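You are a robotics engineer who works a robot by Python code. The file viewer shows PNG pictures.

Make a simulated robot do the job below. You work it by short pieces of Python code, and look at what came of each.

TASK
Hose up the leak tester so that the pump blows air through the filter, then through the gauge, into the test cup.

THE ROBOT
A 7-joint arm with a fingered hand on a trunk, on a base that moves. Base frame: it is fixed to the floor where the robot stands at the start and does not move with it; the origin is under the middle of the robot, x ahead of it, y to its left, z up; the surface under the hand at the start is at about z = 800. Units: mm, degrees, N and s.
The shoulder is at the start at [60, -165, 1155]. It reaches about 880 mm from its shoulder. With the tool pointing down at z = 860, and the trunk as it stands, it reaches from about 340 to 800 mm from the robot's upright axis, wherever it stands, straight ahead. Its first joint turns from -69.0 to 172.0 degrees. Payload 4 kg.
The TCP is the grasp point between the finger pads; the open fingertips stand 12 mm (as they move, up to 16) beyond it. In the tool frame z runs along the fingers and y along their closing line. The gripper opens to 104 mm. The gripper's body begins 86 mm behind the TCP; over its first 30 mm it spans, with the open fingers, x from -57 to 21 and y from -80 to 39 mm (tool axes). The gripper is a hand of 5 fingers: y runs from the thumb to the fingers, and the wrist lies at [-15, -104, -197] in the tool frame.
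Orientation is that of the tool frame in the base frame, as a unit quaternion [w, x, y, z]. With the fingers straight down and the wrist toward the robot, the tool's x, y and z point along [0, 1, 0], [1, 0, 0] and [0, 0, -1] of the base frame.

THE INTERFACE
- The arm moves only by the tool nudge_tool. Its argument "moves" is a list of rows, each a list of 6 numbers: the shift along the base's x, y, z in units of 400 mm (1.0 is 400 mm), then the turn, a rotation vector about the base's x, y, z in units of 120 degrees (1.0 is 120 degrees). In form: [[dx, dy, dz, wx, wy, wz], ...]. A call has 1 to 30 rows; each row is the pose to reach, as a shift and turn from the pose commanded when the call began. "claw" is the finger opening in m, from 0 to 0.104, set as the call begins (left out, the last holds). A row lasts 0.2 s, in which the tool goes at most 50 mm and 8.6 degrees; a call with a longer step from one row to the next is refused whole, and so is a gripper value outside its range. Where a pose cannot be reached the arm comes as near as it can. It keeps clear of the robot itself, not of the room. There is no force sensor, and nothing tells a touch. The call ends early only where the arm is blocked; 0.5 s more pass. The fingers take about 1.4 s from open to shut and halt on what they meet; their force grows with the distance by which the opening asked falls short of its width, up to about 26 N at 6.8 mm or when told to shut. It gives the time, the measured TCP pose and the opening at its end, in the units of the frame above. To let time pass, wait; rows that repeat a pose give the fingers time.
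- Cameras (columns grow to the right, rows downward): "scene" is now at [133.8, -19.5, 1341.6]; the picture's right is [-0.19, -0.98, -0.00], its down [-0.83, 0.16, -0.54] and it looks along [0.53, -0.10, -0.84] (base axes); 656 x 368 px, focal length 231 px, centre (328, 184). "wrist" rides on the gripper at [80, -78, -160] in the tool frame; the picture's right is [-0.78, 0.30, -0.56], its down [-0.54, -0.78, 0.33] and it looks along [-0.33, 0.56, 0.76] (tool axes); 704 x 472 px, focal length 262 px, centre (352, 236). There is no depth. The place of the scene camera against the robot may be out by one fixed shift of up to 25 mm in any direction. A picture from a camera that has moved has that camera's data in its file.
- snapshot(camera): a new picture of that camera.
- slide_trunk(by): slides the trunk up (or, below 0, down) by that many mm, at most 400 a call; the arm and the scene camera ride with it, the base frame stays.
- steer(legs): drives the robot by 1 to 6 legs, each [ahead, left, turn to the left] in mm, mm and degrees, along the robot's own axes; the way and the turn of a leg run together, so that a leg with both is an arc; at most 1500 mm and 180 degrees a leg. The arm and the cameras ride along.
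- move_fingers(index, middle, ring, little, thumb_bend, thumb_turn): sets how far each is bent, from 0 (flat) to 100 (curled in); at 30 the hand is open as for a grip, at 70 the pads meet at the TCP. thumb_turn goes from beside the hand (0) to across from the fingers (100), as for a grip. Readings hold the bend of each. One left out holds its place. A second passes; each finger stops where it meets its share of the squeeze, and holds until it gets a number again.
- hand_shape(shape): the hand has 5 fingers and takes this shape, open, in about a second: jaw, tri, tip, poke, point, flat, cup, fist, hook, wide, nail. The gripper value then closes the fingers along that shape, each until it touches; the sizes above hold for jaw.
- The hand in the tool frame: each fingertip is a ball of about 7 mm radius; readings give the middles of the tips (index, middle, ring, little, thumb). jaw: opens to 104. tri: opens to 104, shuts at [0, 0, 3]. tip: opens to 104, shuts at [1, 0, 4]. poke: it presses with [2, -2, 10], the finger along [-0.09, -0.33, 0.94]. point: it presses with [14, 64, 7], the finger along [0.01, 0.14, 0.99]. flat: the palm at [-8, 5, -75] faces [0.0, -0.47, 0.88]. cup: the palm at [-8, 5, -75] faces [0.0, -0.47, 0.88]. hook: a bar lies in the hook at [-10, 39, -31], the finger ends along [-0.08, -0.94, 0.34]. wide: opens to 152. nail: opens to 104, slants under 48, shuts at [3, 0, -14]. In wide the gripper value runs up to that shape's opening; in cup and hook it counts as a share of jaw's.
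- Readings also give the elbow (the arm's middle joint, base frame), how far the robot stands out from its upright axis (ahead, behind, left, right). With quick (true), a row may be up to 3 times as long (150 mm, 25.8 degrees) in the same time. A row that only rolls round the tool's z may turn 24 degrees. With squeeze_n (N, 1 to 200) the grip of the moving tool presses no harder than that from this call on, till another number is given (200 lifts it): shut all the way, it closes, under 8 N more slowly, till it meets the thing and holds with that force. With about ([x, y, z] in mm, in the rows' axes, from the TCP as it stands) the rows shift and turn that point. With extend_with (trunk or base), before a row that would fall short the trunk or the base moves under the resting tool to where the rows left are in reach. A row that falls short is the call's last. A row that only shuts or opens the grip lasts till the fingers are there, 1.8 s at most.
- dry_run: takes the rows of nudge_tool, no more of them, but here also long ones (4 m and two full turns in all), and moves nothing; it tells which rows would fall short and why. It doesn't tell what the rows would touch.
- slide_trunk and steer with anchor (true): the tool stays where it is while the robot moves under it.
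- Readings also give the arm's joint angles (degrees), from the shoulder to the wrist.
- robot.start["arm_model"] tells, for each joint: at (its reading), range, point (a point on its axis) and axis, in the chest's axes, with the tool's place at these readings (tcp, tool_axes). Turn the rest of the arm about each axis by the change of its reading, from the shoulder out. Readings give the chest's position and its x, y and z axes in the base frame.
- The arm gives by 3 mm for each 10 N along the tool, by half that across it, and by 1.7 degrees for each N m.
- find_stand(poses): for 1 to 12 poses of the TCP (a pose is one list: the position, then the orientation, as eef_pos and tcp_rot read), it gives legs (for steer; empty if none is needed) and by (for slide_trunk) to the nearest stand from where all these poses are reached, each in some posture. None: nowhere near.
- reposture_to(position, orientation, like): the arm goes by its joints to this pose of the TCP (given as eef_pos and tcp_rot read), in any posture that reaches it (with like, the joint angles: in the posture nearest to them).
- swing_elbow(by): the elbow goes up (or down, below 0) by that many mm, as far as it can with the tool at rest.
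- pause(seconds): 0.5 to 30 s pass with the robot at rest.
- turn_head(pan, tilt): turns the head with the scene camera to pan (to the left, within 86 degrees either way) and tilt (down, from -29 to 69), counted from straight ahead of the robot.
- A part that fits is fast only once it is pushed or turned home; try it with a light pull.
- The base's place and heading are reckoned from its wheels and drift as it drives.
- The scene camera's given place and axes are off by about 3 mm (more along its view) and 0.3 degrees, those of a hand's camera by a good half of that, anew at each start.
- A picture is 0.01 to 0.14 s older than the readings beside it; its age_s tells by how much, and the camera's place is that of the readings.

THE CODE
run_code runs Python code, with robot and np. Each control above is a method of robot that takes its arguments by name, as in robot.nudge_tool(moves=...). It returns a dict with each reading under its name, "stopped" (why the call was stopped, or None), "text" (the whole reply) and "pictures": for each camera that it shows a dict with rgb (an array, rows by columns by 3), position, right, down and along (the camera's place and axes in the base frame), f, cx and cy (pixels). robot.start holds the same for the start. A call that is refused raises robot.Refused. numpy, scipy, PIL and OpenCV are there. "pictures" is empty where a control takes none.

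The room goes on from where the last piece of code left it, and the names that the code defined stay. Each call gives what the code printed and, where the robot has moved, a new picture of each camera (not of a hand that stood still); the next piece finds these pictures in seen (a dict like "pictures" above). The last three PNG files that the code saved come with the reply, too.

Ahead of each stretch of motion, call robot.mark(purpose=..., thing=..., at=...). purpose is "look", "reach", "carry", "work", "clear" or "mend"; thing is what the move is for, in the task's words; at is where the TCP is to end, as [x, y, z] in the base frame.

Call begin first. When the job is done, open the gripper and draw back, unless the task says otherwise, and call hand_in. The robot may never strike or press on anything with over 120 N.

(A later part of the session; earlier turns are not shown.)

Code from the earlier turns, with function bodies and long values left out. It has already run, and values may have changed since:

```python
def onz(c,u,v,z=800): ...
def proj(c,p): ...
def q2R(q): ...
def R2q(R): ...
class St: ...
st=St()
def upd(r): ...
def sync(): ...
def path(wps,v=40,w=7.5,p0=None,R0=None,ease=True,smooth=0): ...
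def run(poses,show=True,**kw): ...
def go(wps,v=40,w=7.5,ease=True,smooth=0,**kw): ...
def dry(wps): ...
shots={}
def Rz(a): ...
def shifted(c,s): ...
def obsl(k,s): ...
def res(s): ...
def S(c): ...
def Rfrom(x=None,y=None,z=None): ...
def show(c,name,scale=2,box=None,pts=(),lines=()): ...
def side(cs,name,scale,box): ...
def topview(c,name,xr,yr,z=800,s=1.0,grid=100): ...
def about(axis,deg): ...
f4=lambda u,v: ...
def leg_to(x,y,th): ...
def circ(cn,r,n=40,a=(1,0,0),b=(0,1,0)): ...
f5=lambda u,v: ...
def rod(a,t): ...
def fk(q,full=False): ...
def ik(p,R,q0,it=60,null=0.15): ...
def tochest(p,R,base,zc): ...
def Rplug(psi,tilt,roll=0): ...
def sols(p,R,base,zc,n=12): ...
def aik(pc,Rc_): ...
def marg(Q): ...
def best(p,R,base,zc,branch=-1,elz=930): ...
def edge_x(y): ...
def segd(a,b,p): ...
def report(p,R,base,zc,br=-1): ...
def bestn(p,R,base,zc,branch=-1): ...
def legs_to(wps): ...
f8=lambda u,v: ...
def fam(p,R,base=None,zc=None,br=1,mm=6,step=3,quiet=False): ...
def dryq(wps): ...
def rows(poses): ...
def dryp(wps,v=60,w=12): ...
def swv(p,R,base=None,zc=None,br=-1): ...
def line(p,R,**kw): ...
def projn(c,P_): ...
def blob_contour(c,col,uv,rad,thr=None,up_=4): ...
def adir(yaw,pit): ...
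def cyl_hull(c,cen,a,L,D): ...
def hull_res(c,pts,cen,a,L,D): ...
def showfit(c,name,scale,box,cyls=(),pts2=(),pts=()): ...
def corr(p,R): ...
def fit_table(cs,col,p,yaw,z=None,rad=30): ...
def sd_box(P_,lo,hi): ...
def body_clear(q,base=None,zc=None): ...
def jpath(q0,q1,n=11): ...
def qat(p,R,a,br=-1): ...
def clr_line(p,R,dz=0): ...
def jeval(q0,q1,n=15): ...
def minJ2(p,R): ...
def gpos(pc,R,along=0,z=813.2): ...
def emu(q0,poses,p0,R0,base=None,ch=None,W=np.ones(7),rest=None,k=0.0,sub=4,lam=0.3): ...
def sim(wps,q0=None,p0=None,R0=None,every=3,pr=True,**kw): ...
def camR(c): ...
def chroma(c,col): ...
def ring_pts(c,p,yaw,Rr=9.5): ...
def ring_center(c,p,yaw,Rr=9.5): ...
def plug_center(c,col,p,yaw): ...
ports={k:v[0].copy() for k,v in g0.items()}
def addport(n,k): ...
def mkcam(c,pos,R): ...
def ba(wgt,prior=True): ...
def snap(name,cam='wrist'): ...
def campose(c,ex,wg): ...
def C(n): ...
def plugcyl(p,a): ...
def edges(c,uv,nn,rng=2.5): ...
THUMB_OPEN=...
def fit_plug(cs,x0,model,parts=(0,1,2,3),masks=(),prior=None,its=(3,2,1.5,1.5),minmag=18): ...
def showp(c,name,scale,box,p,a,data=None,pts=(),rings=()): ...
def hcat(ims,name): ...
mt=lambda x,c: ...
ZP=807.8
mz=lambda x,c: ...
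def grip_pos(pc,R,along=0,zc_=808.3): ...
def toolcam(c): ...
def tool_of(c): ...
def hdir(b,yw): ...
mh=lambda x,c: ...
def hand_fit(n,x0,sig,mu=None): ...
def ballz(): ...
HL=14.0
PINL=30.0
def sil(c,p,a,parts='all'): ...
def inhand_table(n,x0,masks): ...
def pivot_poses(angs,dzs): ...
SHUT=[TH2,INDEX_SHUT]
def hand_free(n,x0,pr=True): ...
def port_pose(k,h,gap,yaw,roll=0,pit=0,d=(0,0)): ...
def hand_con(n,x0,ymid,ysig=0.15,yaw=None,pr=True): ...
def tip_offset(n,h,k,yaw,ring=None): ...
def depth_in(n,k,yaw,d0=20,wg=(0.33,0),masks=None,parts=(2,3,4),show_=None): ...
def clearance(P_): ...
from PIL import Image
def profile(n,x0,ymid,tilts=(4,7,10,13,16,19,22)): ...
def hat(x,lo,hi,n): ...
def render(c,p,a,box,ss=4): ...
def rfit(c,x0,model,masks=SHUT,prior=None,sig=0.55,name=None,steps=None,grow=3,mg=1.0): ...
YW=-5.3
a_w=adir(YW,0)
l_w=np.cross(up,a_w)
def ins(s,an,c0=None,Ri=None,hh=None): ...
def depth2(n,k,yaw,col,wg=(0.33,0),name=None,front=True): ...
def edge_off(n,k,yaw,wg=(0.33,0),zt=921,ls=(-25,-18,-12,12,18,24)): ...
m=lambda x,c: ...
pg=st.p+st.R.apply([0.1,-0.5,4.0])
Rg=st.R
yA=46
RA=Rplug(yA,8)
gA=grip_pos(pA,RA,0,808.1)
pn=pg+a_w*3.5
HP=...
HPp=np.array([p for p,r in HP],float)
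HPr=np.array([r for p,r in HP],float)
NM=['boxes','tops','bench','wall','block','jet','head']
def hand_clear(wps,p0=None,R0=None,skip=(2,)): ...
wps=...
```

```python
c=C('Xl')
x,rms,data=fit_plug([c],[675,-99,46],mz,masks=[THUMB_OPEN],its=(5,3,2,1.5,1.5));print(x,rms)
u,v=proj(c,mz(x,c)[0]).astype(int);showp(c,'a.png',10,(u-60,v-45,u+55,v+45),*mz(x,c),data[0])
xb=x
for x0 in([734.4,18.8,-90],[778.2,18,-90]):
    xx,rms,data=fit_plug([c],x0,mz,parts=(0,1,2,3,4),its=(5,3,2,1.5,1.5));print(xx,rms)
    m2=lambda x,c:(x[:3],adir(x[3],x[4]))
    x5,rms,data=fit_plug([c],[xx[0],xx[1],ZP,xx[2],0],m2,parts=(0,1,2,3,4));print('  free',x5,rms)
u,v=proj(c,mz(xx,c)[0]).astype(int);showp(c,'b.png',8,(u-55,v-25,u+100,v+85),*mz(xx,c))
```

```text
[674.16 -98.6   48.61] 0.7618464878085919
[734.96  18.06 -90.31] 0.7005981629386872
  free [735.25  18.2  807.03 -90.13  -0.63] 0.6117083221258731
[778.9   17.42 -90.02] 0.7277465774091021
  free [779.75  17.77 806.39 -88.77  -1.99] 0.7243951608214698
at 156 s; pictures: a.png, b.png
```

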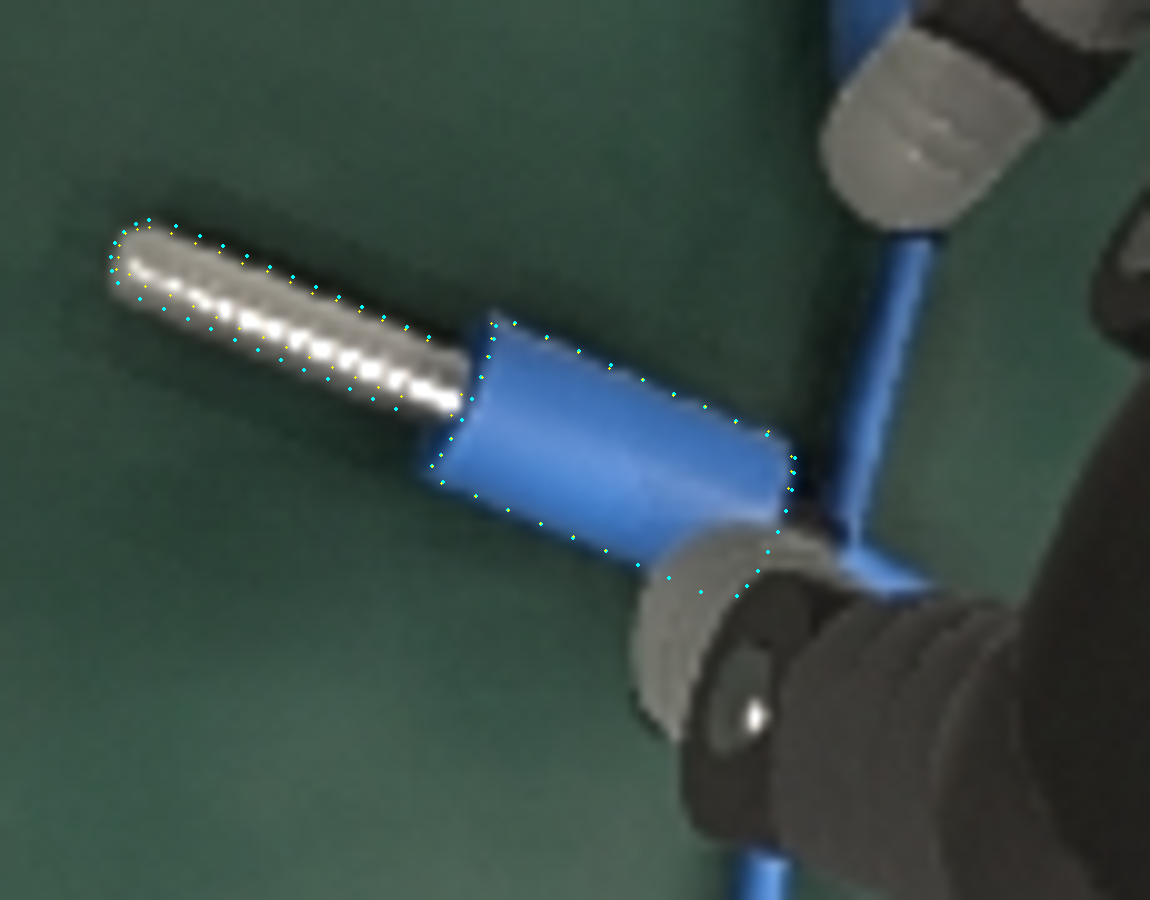

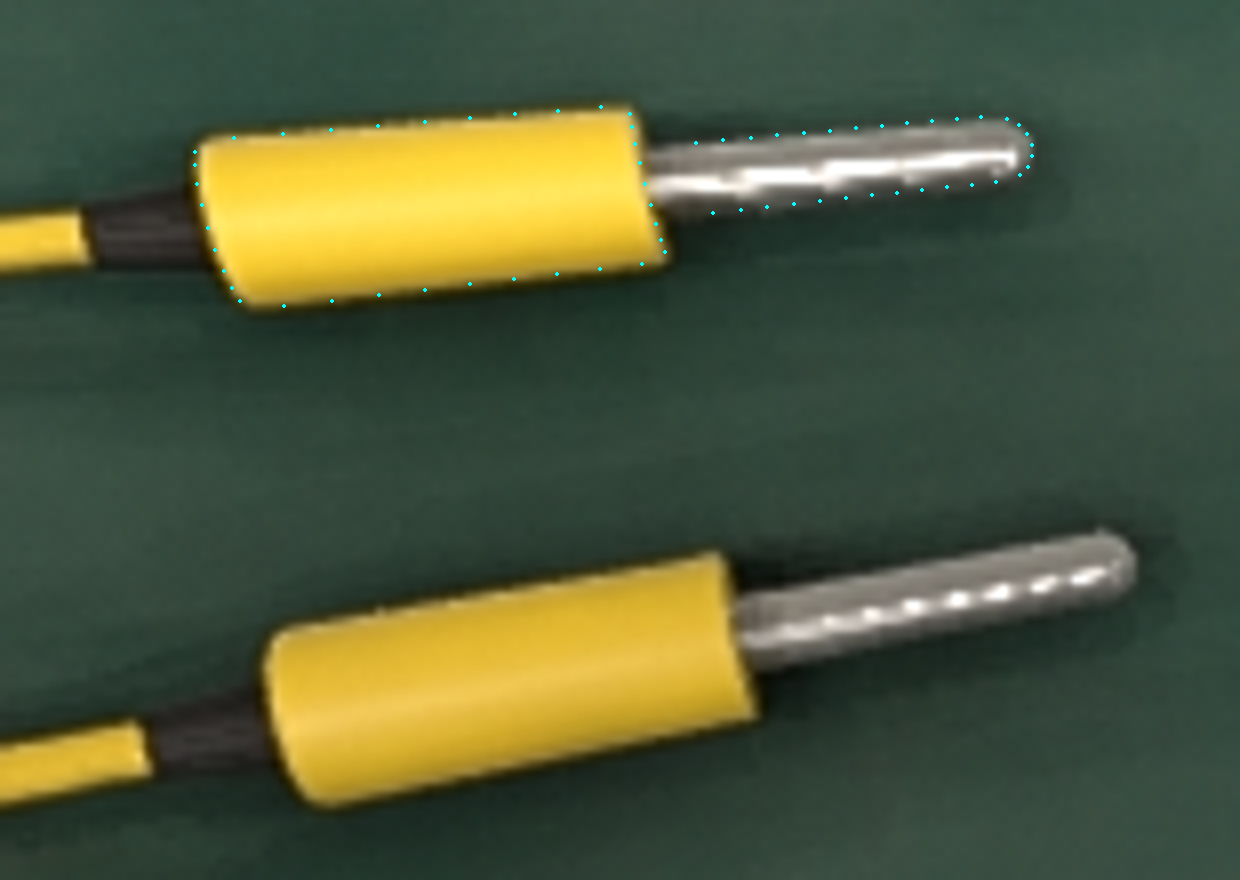

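```python
RA=Rplug(48.3,8);gA=grip_pos(np.r_[xb[:2],ZP],RA,0.5,808.1);print(gA)
go([(gA+[0,0,8],RA),(gA,RA)],v=12,w=3)
run([(gA,RA)],claw=0,squeeze_n=20)
snap('Xm');print(st.r['fingertips'])
```

```text
[674.06 -98.95 811.52]
t 157.1 pos [675.6 -98.1 811.6] err [1.54 0.85 0.08] rot err [-0.03  0.2  -0.04] gap 27.0 stopped None q [14.1, 14.1, 8.8, 92.0, -17.2, -83.5, 61.9] elbow [276.5, -164.4, 926.6]
t 158.6 pos [675.6 -98.1 812. ] err [1.54 0.85 0.48] rot err [ 0.02  0.1  -0.04] gap 7.6 stopped None q [14.1, 14.1, 8.8, 92.0, -17.2, -83.5, 62.0] elbow [276.5, -164.4, 926.6]
[[2.5, 8.5, 3.8], [-9.1, -2.5, -51.8], [-24.9, -7.6, -60.5], [-36.2, -8.1, -66.0], [-4.0, -11.7, 1.9]]
at 159 s; pictures: scene, wrist
```

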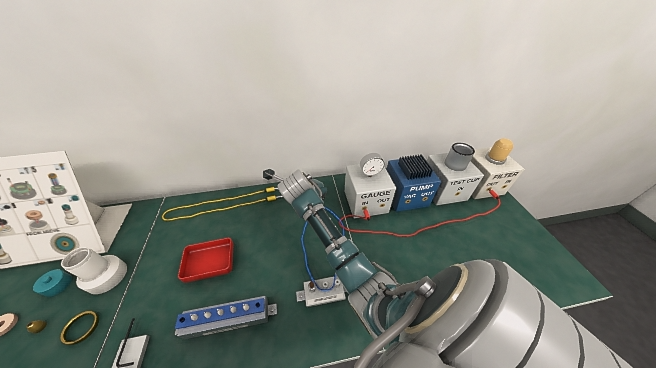

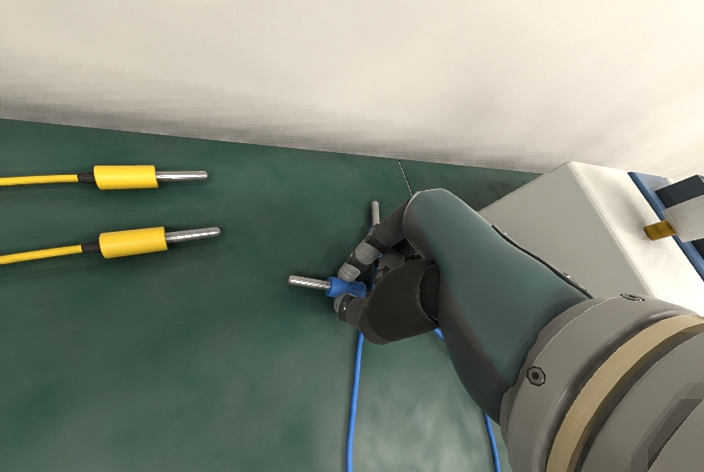

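```python
c=C('Xm');best=None
for y0 in(58,62,66,70):
    x,rms,data=fit_plug([c],[674,-99,y0],mz,masks=SHUT,parts=(0,1,2,3,4),its=(4,3,2,1.5,1.5));print(x,rms)
    if best is None or rms<best[1]: best=(x,rms,data)
x,rms,data=best
u,v=proj(c,mz(x,c)[0]).astype(int);showp(c,'a.png',10,(u-65,v-45,u+50,v+45),*mz(x,c),data[0])
inhand_table('Xm',x,SHUT);
```

```text
[673.08 -99.67  64.67] 0.9185462266685372
[673.11 -99.67  64.74] 0.8879700458317116
[673.11 -99.66  64.77] 0.8829559572680825
[673.15 -99.6   64.81] 0.9208018575938013
Xm bench [673.11 -99.66  64.75] 0.89 | in hand [ -2.19  -0.95   4.46   7.89 -16.5 ] | by size [ -4.62   1.22   9.58   8.45 -15.51] 0.73
at 159 s; pictures: a.png
```

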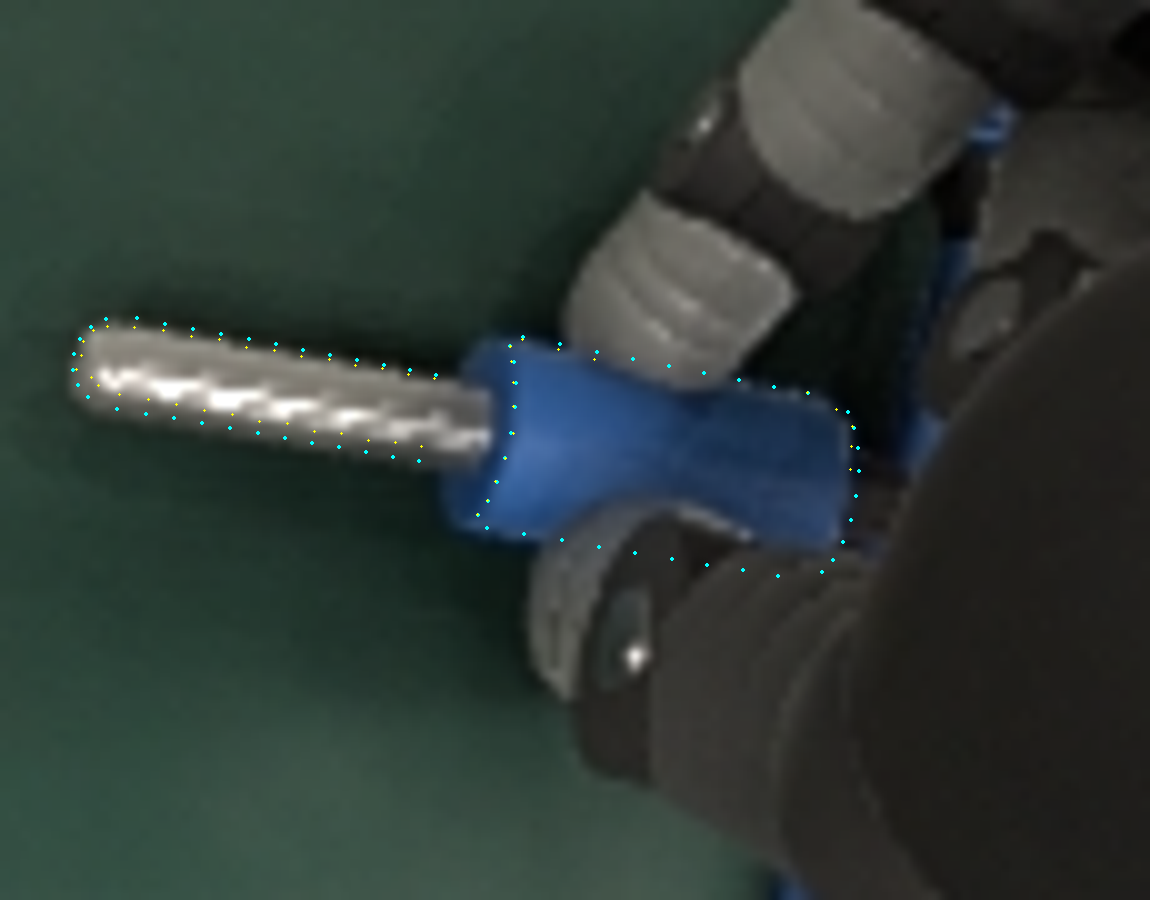

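```python
hA0=inhand_table('Xm',x,SHUT)[1]
robot.mark(purpose='carry',thing='blue hose plug to filter IN',at=[478.,-762.,853.])
ps=pivot_poses([4,10,17,23,26],[0.8,1.2,1.2,1.0,0.8])
sim([ps[-1]])
p1,R1=ps[-1]
ps+=[(p1+[0,0,5],R1),(p1+[-1,-1,16],R1),(p1+[-4,-4,30],R1)]
run(ps)
snap('Xn');print(st.r['fingertips'])
ims=[showp(toolcam(shots[n]),None,7,(275,240,385,330),*mh(hA0,0)) for n in['Xm','Xn']];hcat(ims,'a.png')
```

```text
Xm bench [673.11 -99.66  64.75] 0.89 | in hand [ -2.19  -0.95   4.46   7.89 -16.5 ] | by size [ -4.62   1.22   9.58   8.45 -15.51] 0.73
5 rows; end [  1  11  19  99  -5 -58  69] min margin 34 joint 2 row 5 arm clear 52 body -1 [1, 2] min|J6| 58 maxJ2 14
t 160.6 pos [ 671.2 -104.9  842. ] err [ 2.14 -0.83  0.68] rot err [-0.4   0.21 -0.13] gap 6.8 stopped None q [1.0, 13.6, 17.6, 104.4, -3.9, -63.5, 69.8] elbow [210.3, -203.7, 912.2]
[[1.2, 9.3, 4.4], [-8.3, -2.3, -58.5], [-25.1, -4.7, -65.3], [-37.0, -6.5, -71.1], [0.9, -11.2, 1.7]]
at 161 s; pictures: scene, wrist, a.png
```

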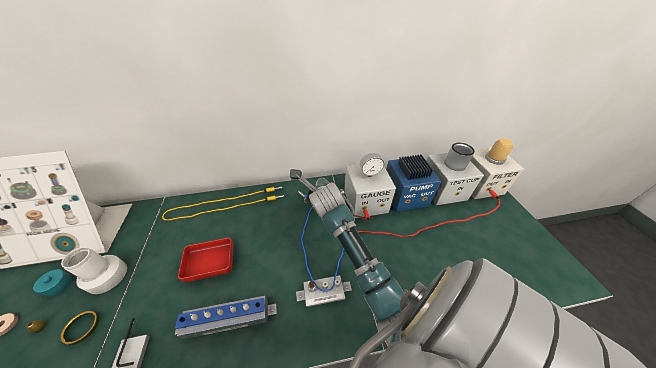

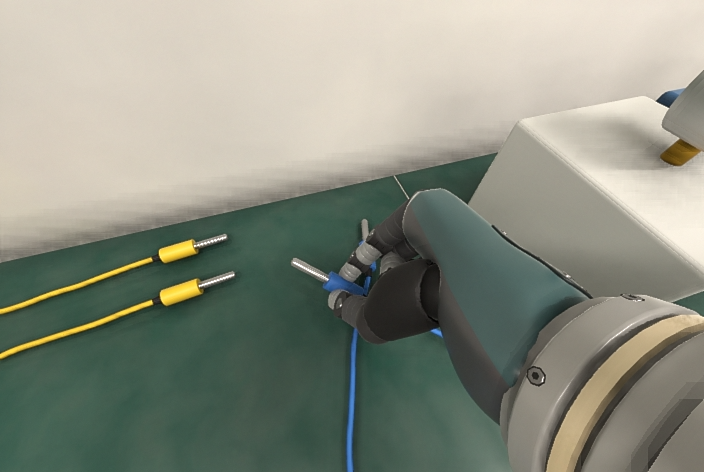

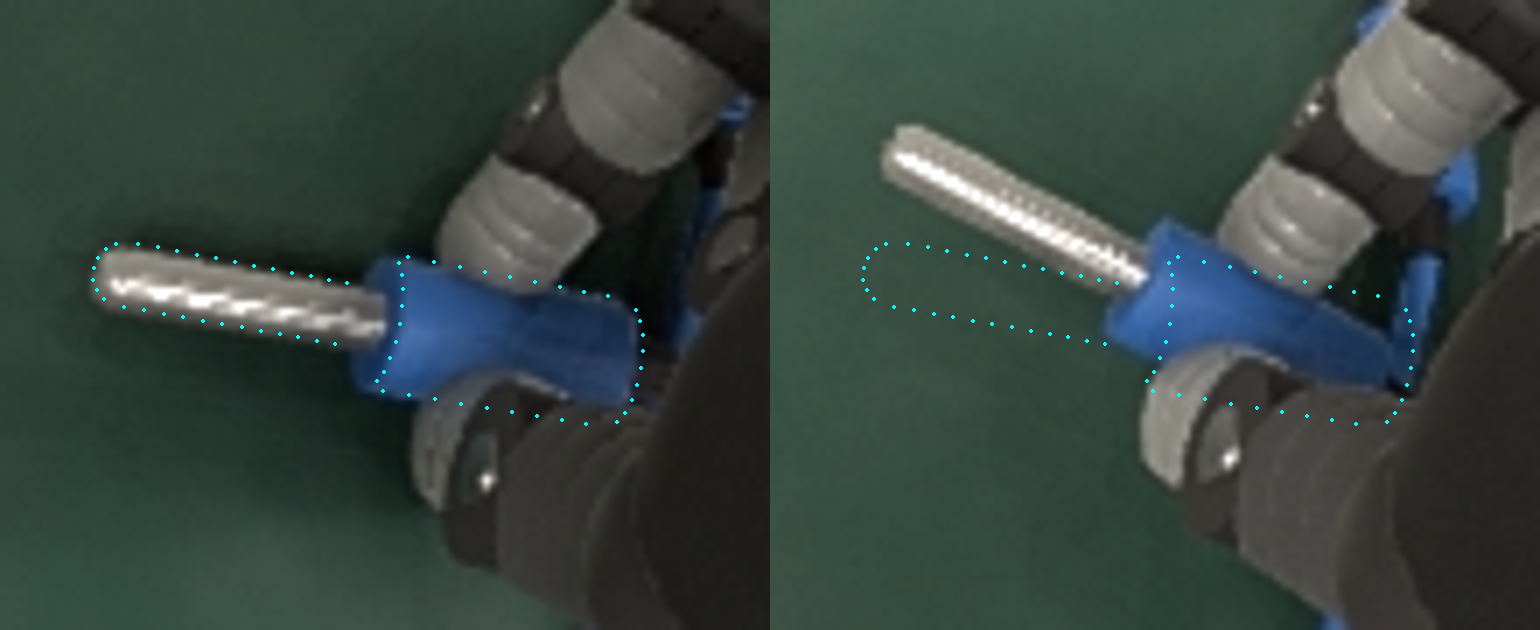

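```python
ct=toolcam(shots['Xn'])
profile('Xn',[0,0,5.5],-1.0,tilts=(1,5,9,13,17))
x,rms,cost=rfit(ct,[0,-1,5.5,7,0],mh,prior=lambda x:np.array([(x[1]+1.0)*1.0]*10),name='a.png');print(x,rms)
ims=[showp(toolcam(shots[n]),None,7,(275,240,385,330),None,None) for n in['Xb','Xn']];hcat(ims,'b.png')
```

```text
Xn tilt 1 [ 1.32  5.5  -2.03] 0.852 46 tip [45.29 -2.56  6.27]
Xn tilt 5 [ 0.53  5.44 -0.23] 0.808 45 tip [44.36 -1.17  9.28]
Xn tilt 9 [ 2.17  2.61 -8.35] 0.818 30 tip [45.16 -7.39  9.42]
Xn tilt 13 [ 1.86  2.06 -7.22] 0.815 29 tip [44.39 -6.53 11.88]
Xn tilt 17 [ 1.48  1.92 -5.52] 0.866 30 tip [43.36 -5.23 14.73]
[-0.37 -1.05  5.02  9.39  0.98] 12.602822074240361
at 161 s; pictures: a.png, b.png
```

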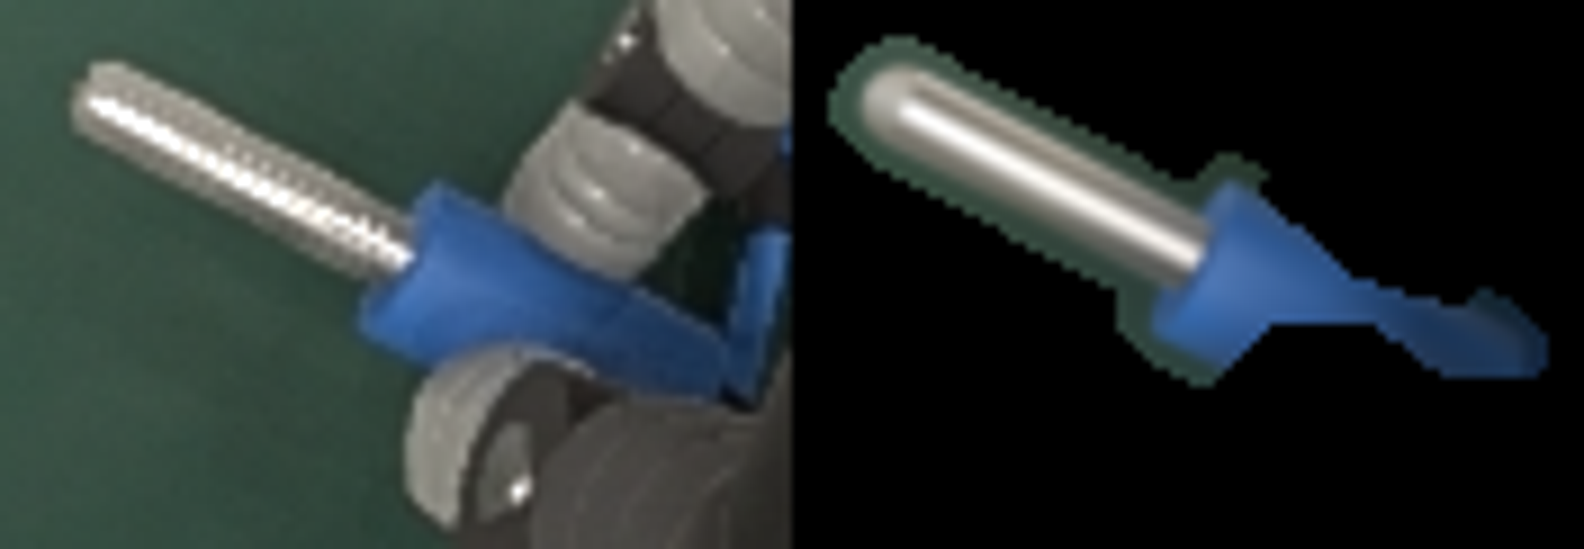

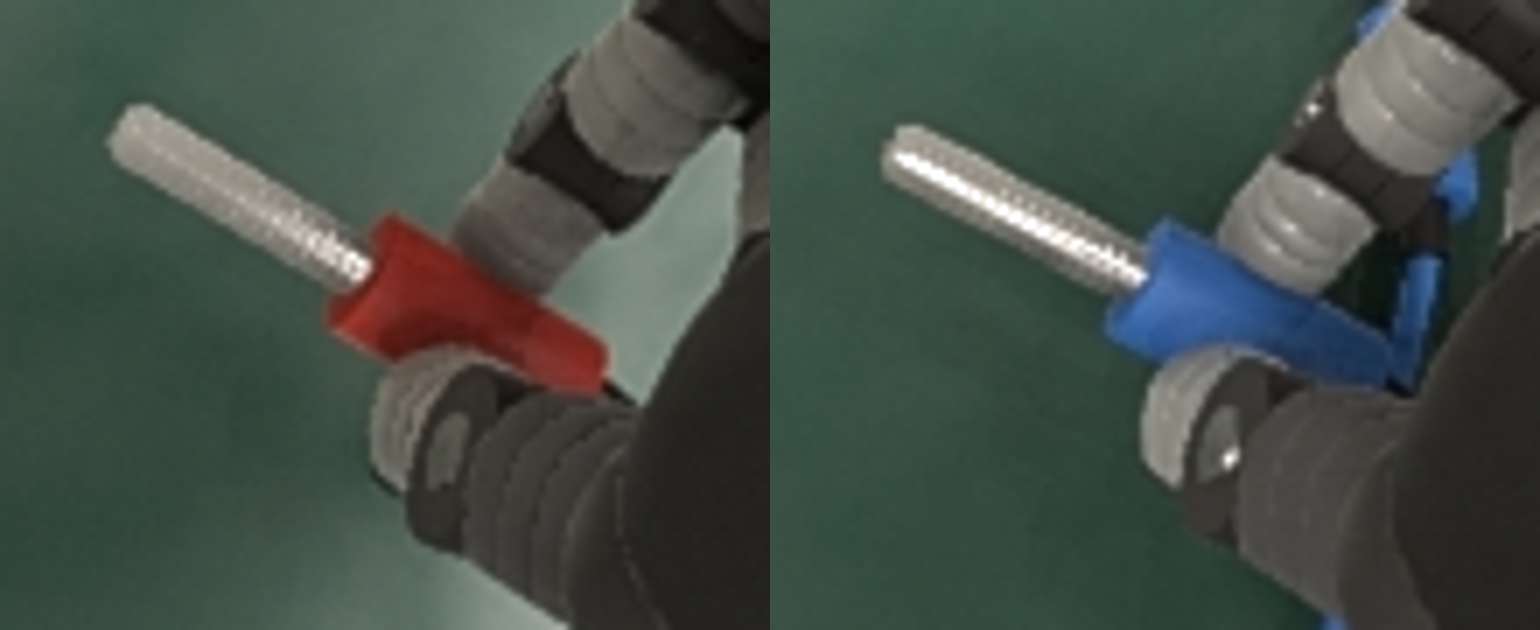

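```python
wps=[([600,-105,875],Rplug(44,26)),([515,-125,885],Rplug(34,20)),([455,-300,885],Rplug(14,16,4)),([440,-455,872],Rplug(0,15,8))]
hand_clear(wps);sim(wps)
go(wps,v=32,smooth=1.5)
snap('Xo');snap('Xos','scene');print(st.r['fingertips'])
topview(S(shots['Xos']),'a.png',(330,850),(-620,130),z=805,s=1.6)
```

```text
hand clear: boxes 39 (part (-35, 30, -60) at [ 588 -109  875])
14 rows; end [-21  14  64 119   5 -96  70] min margin 8 joint 4 row 8 arm clear 54 body 38 [1, 2] min|J6| 68 maxJ2 14
t 165.2 pos [ 440.8 -454.8  873.8] err [0.8 0.2 1.8] rot err [-0.15  0.02  0.11] gap 6.1 stopped None q [-25.4, 16.6, 61.3, 119.3, 7.7, -95.6, 76.1] elbow [89.7, -300.8, 949.7]
[[1.2, 9.3, 4.4], [-8.3, -2.3, -58.5], [-25.1, -4.7, -65.3], [-37.0, -6.5, -71.1], [1.0, -12.4, 2.9]]
at 165 s; pictures: scene, wrist, a.png
```

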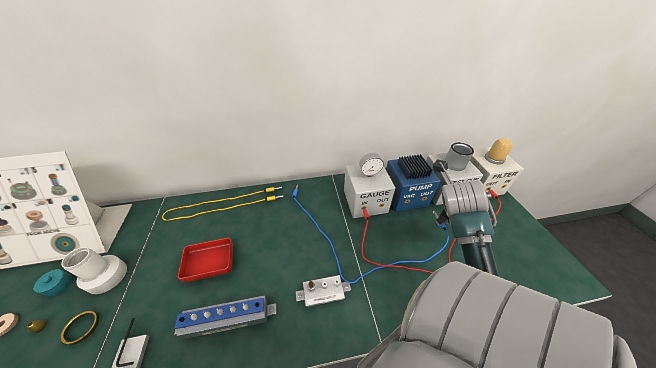

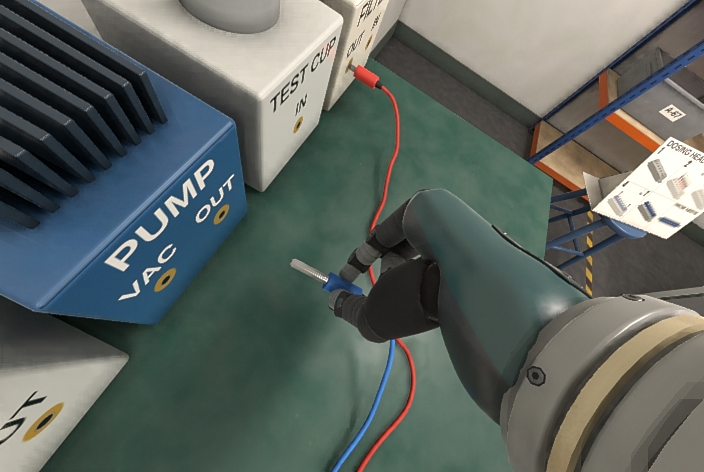

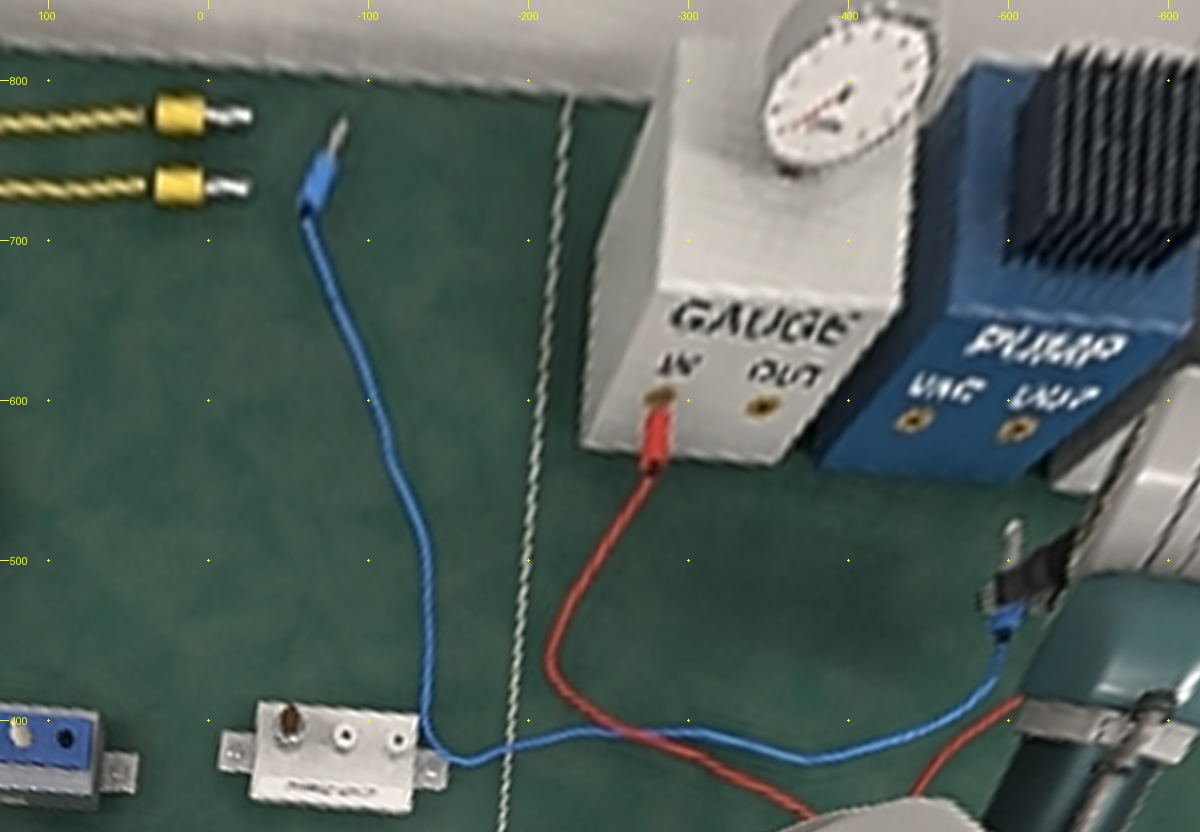

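```python
ct=toolcam(shots['Xo'])
x,rms,cost=rfit(ct,[0,-1,5.3,8,1],mh,prior=lambda x:np.array([(x[1]+1.1)*1.0]*10),name='a.png');print(x,rms)
ims=[showp(toolcam(shots[n]),None,7,(275,240,385,330),None,None) for n in['Xn','Xo']];hcat(ims,'b.png')
h=x+[0,0,0,1.1,0.5]
c=C('Xo')
for k in['pO','pV','gO','cI']:
    uv,dr,sd=ring_center(c,ports[k],YW,9.0);print(k,onz(c,*uv,849.7),ports[k],round(dr,2),round(sd,2))
for roll in(0,4,8,12):
    pf,Rf=port_pose('fI',h,20,YW,roll)
    print(roll,pf,dryp([([425,-640,885],Rplug(-3,14,8)),(pf,Rf),(pf+a_w*52,Rf)]));hand_clear([(pf+a_w*45,Rf)],p0=pf,R0=Rf)
```

```text
[-1.65  1.38  9.43  6.86 -1.53] 11.449057810658838
pO [ 551.05 -472.11  849.7 ] [ 550.83 -470.67  849.64] 0.02 0.08
pV [ 556.82 -412.35  849.7 ] [ 556.4  -410.93  850.26] -0.08 0.11
gO [ 565.3  -324.29  849.7 ] [ 564.64 -323.71  849.98] -0.13 0.1
cI [ 539.82 -589.73  849.7 ] [ 541.   -588.78  849.7 ] -0.04 0.2
0 [ 459.98 -758.18  858.64] 7 rows: every row is in reach
hand clear: boxes 1 (part (4, 35, -15) at [ 505 -762  859]); tops 11 (part (80, -78, -160) at [ 505 -762  859])
4 [ 459.92 -758.85  858.71] 7 rows: every row is in reach
hand clear: boxes 1 (part (4, 35, -15) at [ 505 -763  859]); tops 10 (part (80, -78, -160) at [ 505 -763  859])
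8 [ 459.86 -759.52  858.74] 7 rows: every row is in reach
hand clear: boxes 1 (part (4, 35, -15) at [ 505 -764  859]); tops 13 (part (80, -78, -160) at [ 505 -764  859])
12 [ 459.8  -760.19  858.72] 7 rows: would fall short: row 7 (row 7: the arm is stretched; short by 21.0 mm and 0.0 degrees; the last pose is in reach with the trunk moved by -50.0 mm; with extend_with the robot looks for a place from which the rows are in reach)
hand clear: boxes 1 (part (4, 35, -15) at [ 505 -764  859]); tops 17 (part (80, -78, -160) at [ 505 -764  859])
at 165 s; pictures: scene, wrist, a.png, b.png
```

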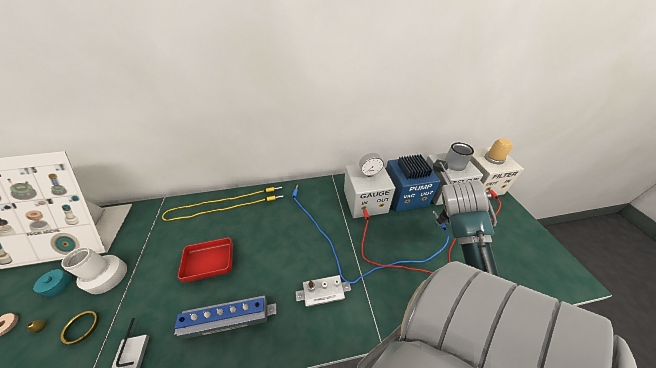

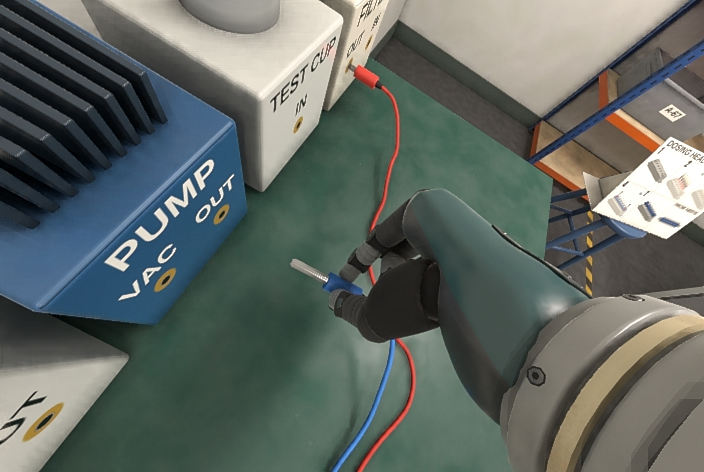

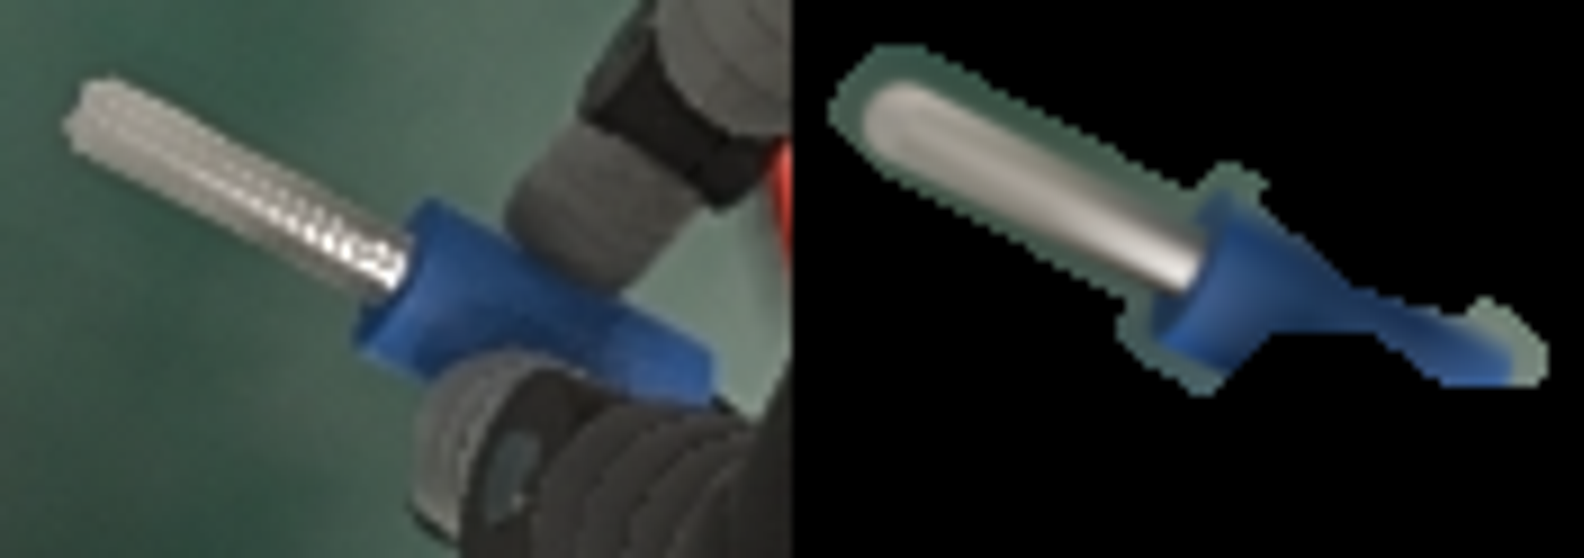

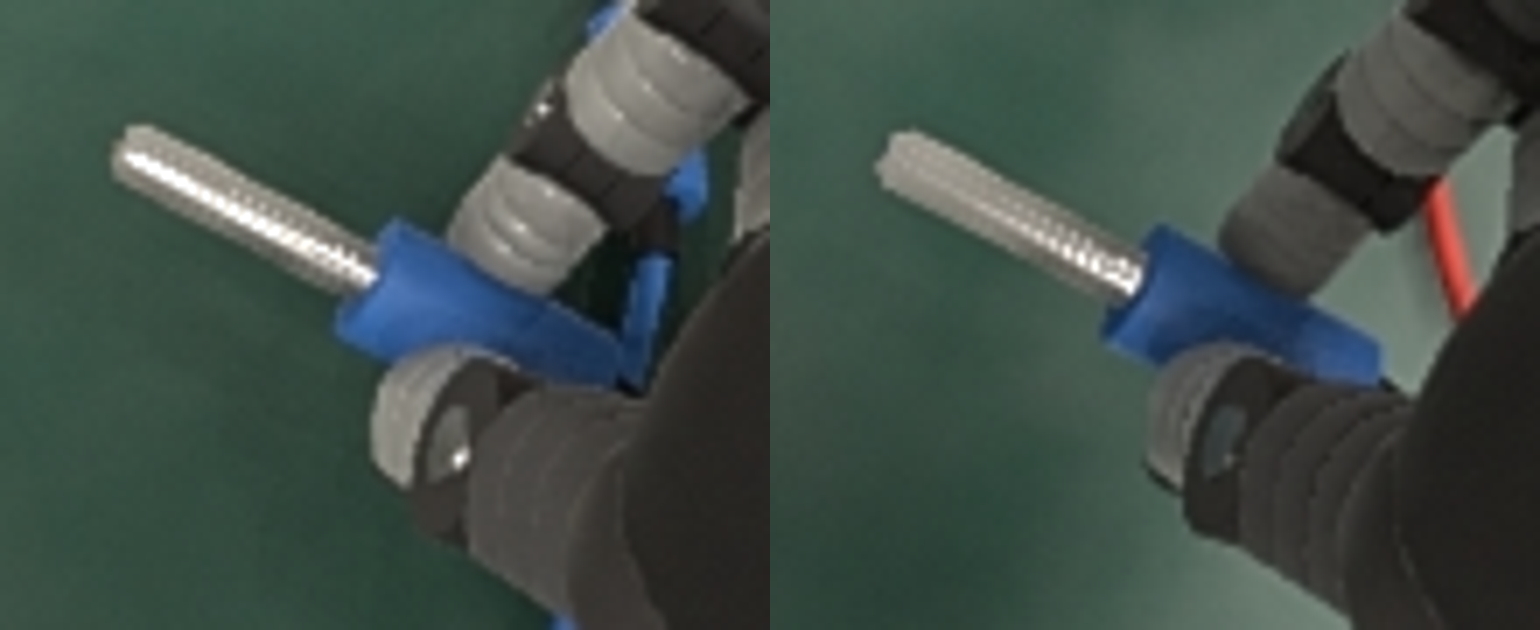

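```python
def hfit(n,x0,ymid,name=None):
    m=lambda x,c:(np.array([x[0],ymid,x[1]]),hdir(x[2],x[3]))
    x,rms,cost=rfit(toolcam(shots[n]),[x0[0],x0[2],x0[3],x0[4]],m,name=name)
    o=np.array([x[0],ymid,x[1],x[2],x[3]]);print(n,o,round(rms,1),'tip',o[:3]+44*hdir(*o[3:]));return o
for n,x0,ym in[('Xo',[0,0,5.8,9,1],-1.1),('Xn',[0,0,5,9,1],-1.1),('Xb',[.9,0,6,3,2],-1.3),('Wr',[1,0,5,16,-2.5],-0.25),('Wv',[0,0,5.6,8,-3],-1.3)]:
    o=hfit(n,x0,ym)
    if n=='Xo': h=o+[0,0,0,1.1,0.5]
pf,Rf=port_pose('fI',h,20,YW,6)
wps=[([425,-620,888],Rplug(-3,14,7)),([428,-725,880],Rplug(-5,12,6)),(pf,Rf)]
sim(wps+[(pf+a_w*52,Rf)]);print(dryp(wps+[(pf+a_w*54,Rf)]));hand_clear(wps)
go(wps,v=30,smooth=1.2)
snap('Xp');snap('Xps','scene');print(st.r['fingertips'])
h2=hfit('Xp',h,-1.1)
ims=[showp(toolcam(shots[n]),None,7,(265,235,385,330),None,None) for n in['Xo','Xp']];hcat(ims,'b.png')
```

```text
Xo [-0.86 -1.1   7.62  6.46  0.77] 10.6 tip [42.86 -0.51 12.57]
Xn [-0.35 -1.1   4.93  9.62  1.1 ] 12.6 tip [43.03 -0.25 12.28]
Xb [ 0.87 -1.3   6.13  2.49  1.79] 8.4 tip [44.8   0.07  8.03]
Wr [ 1.02 -0.25  5.25 15.97 -2.62] 8.4 tip [43.28 -2.26 17.34]
Wv [-0.41 -1.3   6.22  6.4  -3.05] 12.4 tip [43.25 -3.64 11.12]
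11 rows; end [ -8  68  59  16  18 -54  51] min margin 14 joint 4 row 11 arm clear 61 body -6 [7, 0] min|J6| 54 maxJ2 68
7 rows: every row is in reach
hand clear: boxes 45 (part (4, 35, -15) at [ 459 -761  857]); tops 34 (part (80, -78, -160) at [ 459 -761  857])
t 168.8 pos [ 460.7 -761.1  856.8] err [1.5  0.29 0.23] rot err [-0.2   0.22 -0.06] gap 0.1 stopped None q [-26.5, 53.6, 73.7, 44.8, 19.4, -65.4, 53.5] elbow [214.5, -424.7, 1071.0]
[[1.6, 3.6, 3.7], [-7.6, -1.5, -58.9], [-25.1, -4.7, -65.3], [-37.0, -6.5, -71.1], [-2.8, -4.2, 2.1]]
Xp [ -1.    -1.1    8.25  -5.77 -10.54] 5.3 tip [42.04 -9.15  3.9 ]
at 169 s; pictures: scene, wrist, b.png
```

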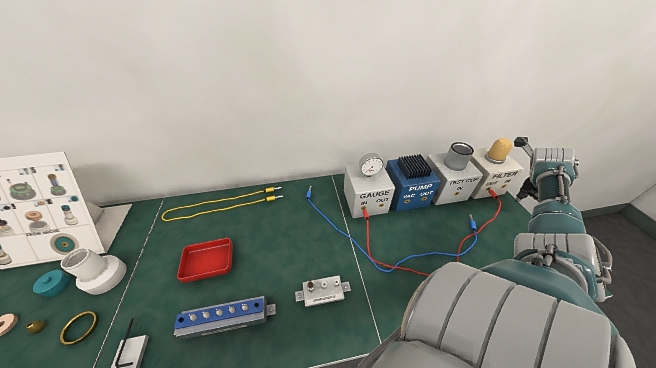

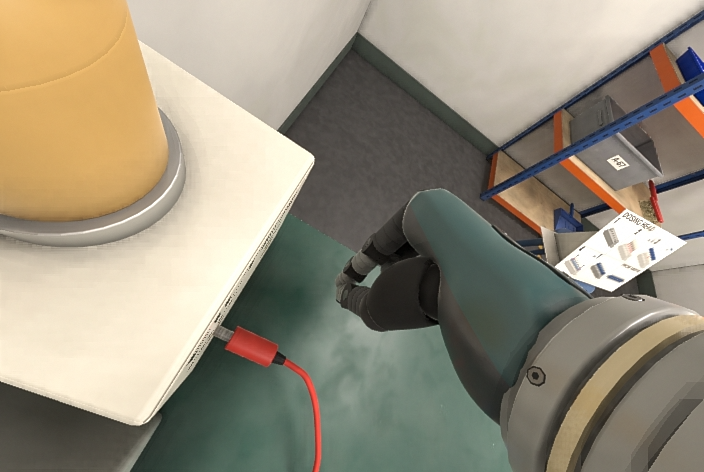

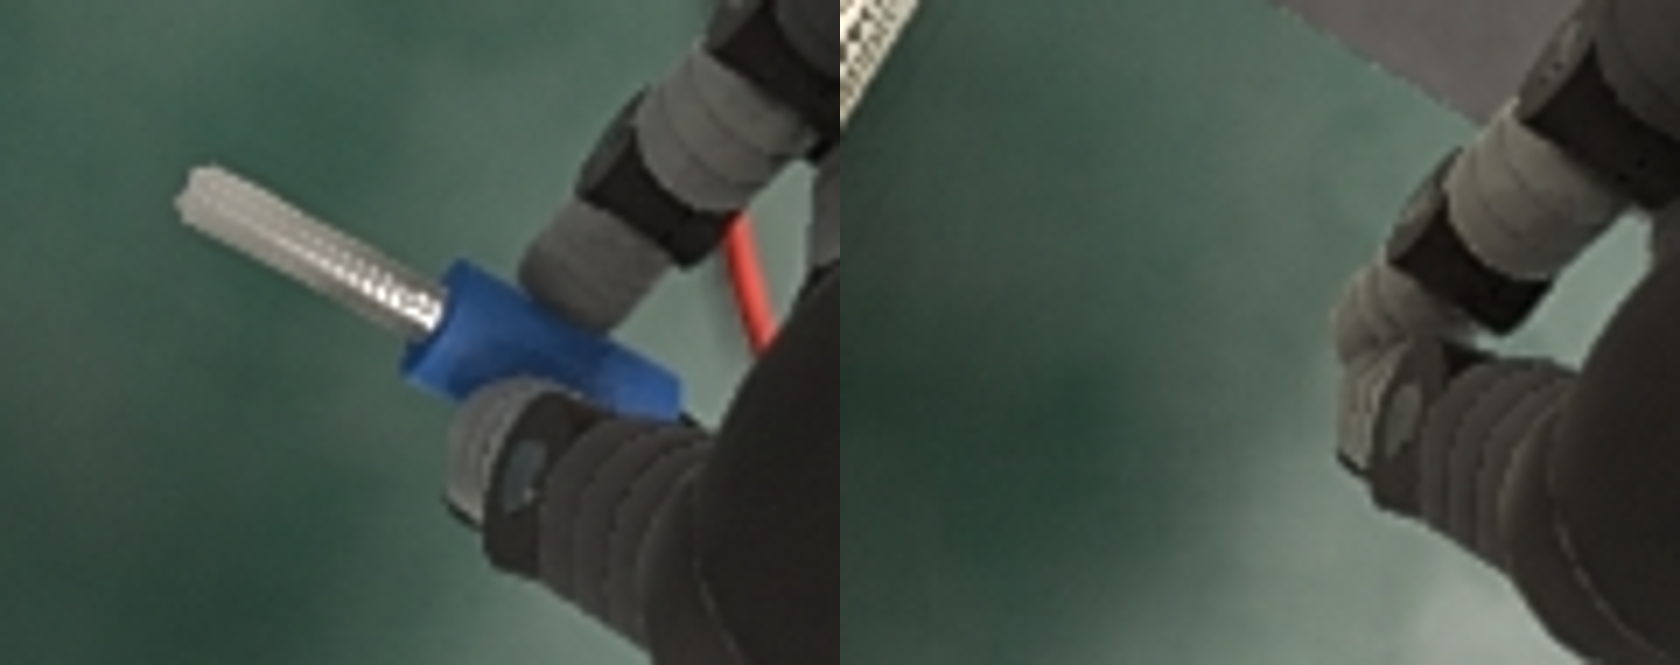

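```python
cs=S(shots['Xps'])
topview(cs,'a.png',(280,850),(-800,30),z=807.8,s=1.5)
Image.fromarray(cs['rgb'][185:285,420:540]).resize((1200,1000),Image.BICUBIC).save('b.png')
for wg in[(0.2,0.4)]: depth2('Xp','fO',YW,'r',wg)
c=C('Xp');m=lambda x,c:(ports['fO']+a_w*(x[0]-PINL-HL)+x[1]*l_w,adir(YW+x[2],0))
x,rms,data=fit_plug([c],[20,0,0],m,parts=(2,3,4));print(x,rms)
u,v=proj(c,m(x,c)[0]).astype(int);showp(c,'c.png',9,(u-65,v-45,u+55,v+45),*m(x,c),data[0],rings=[(ports['fO'],YW)])
```

```text
Xp fO depth by front (19.1, 62.58) by tail (19.1, 69.65)
[19.15 -0.1  -0.48] 0.25439693211091896
at 169 s; pictures: a.png, b.png, c.png
```

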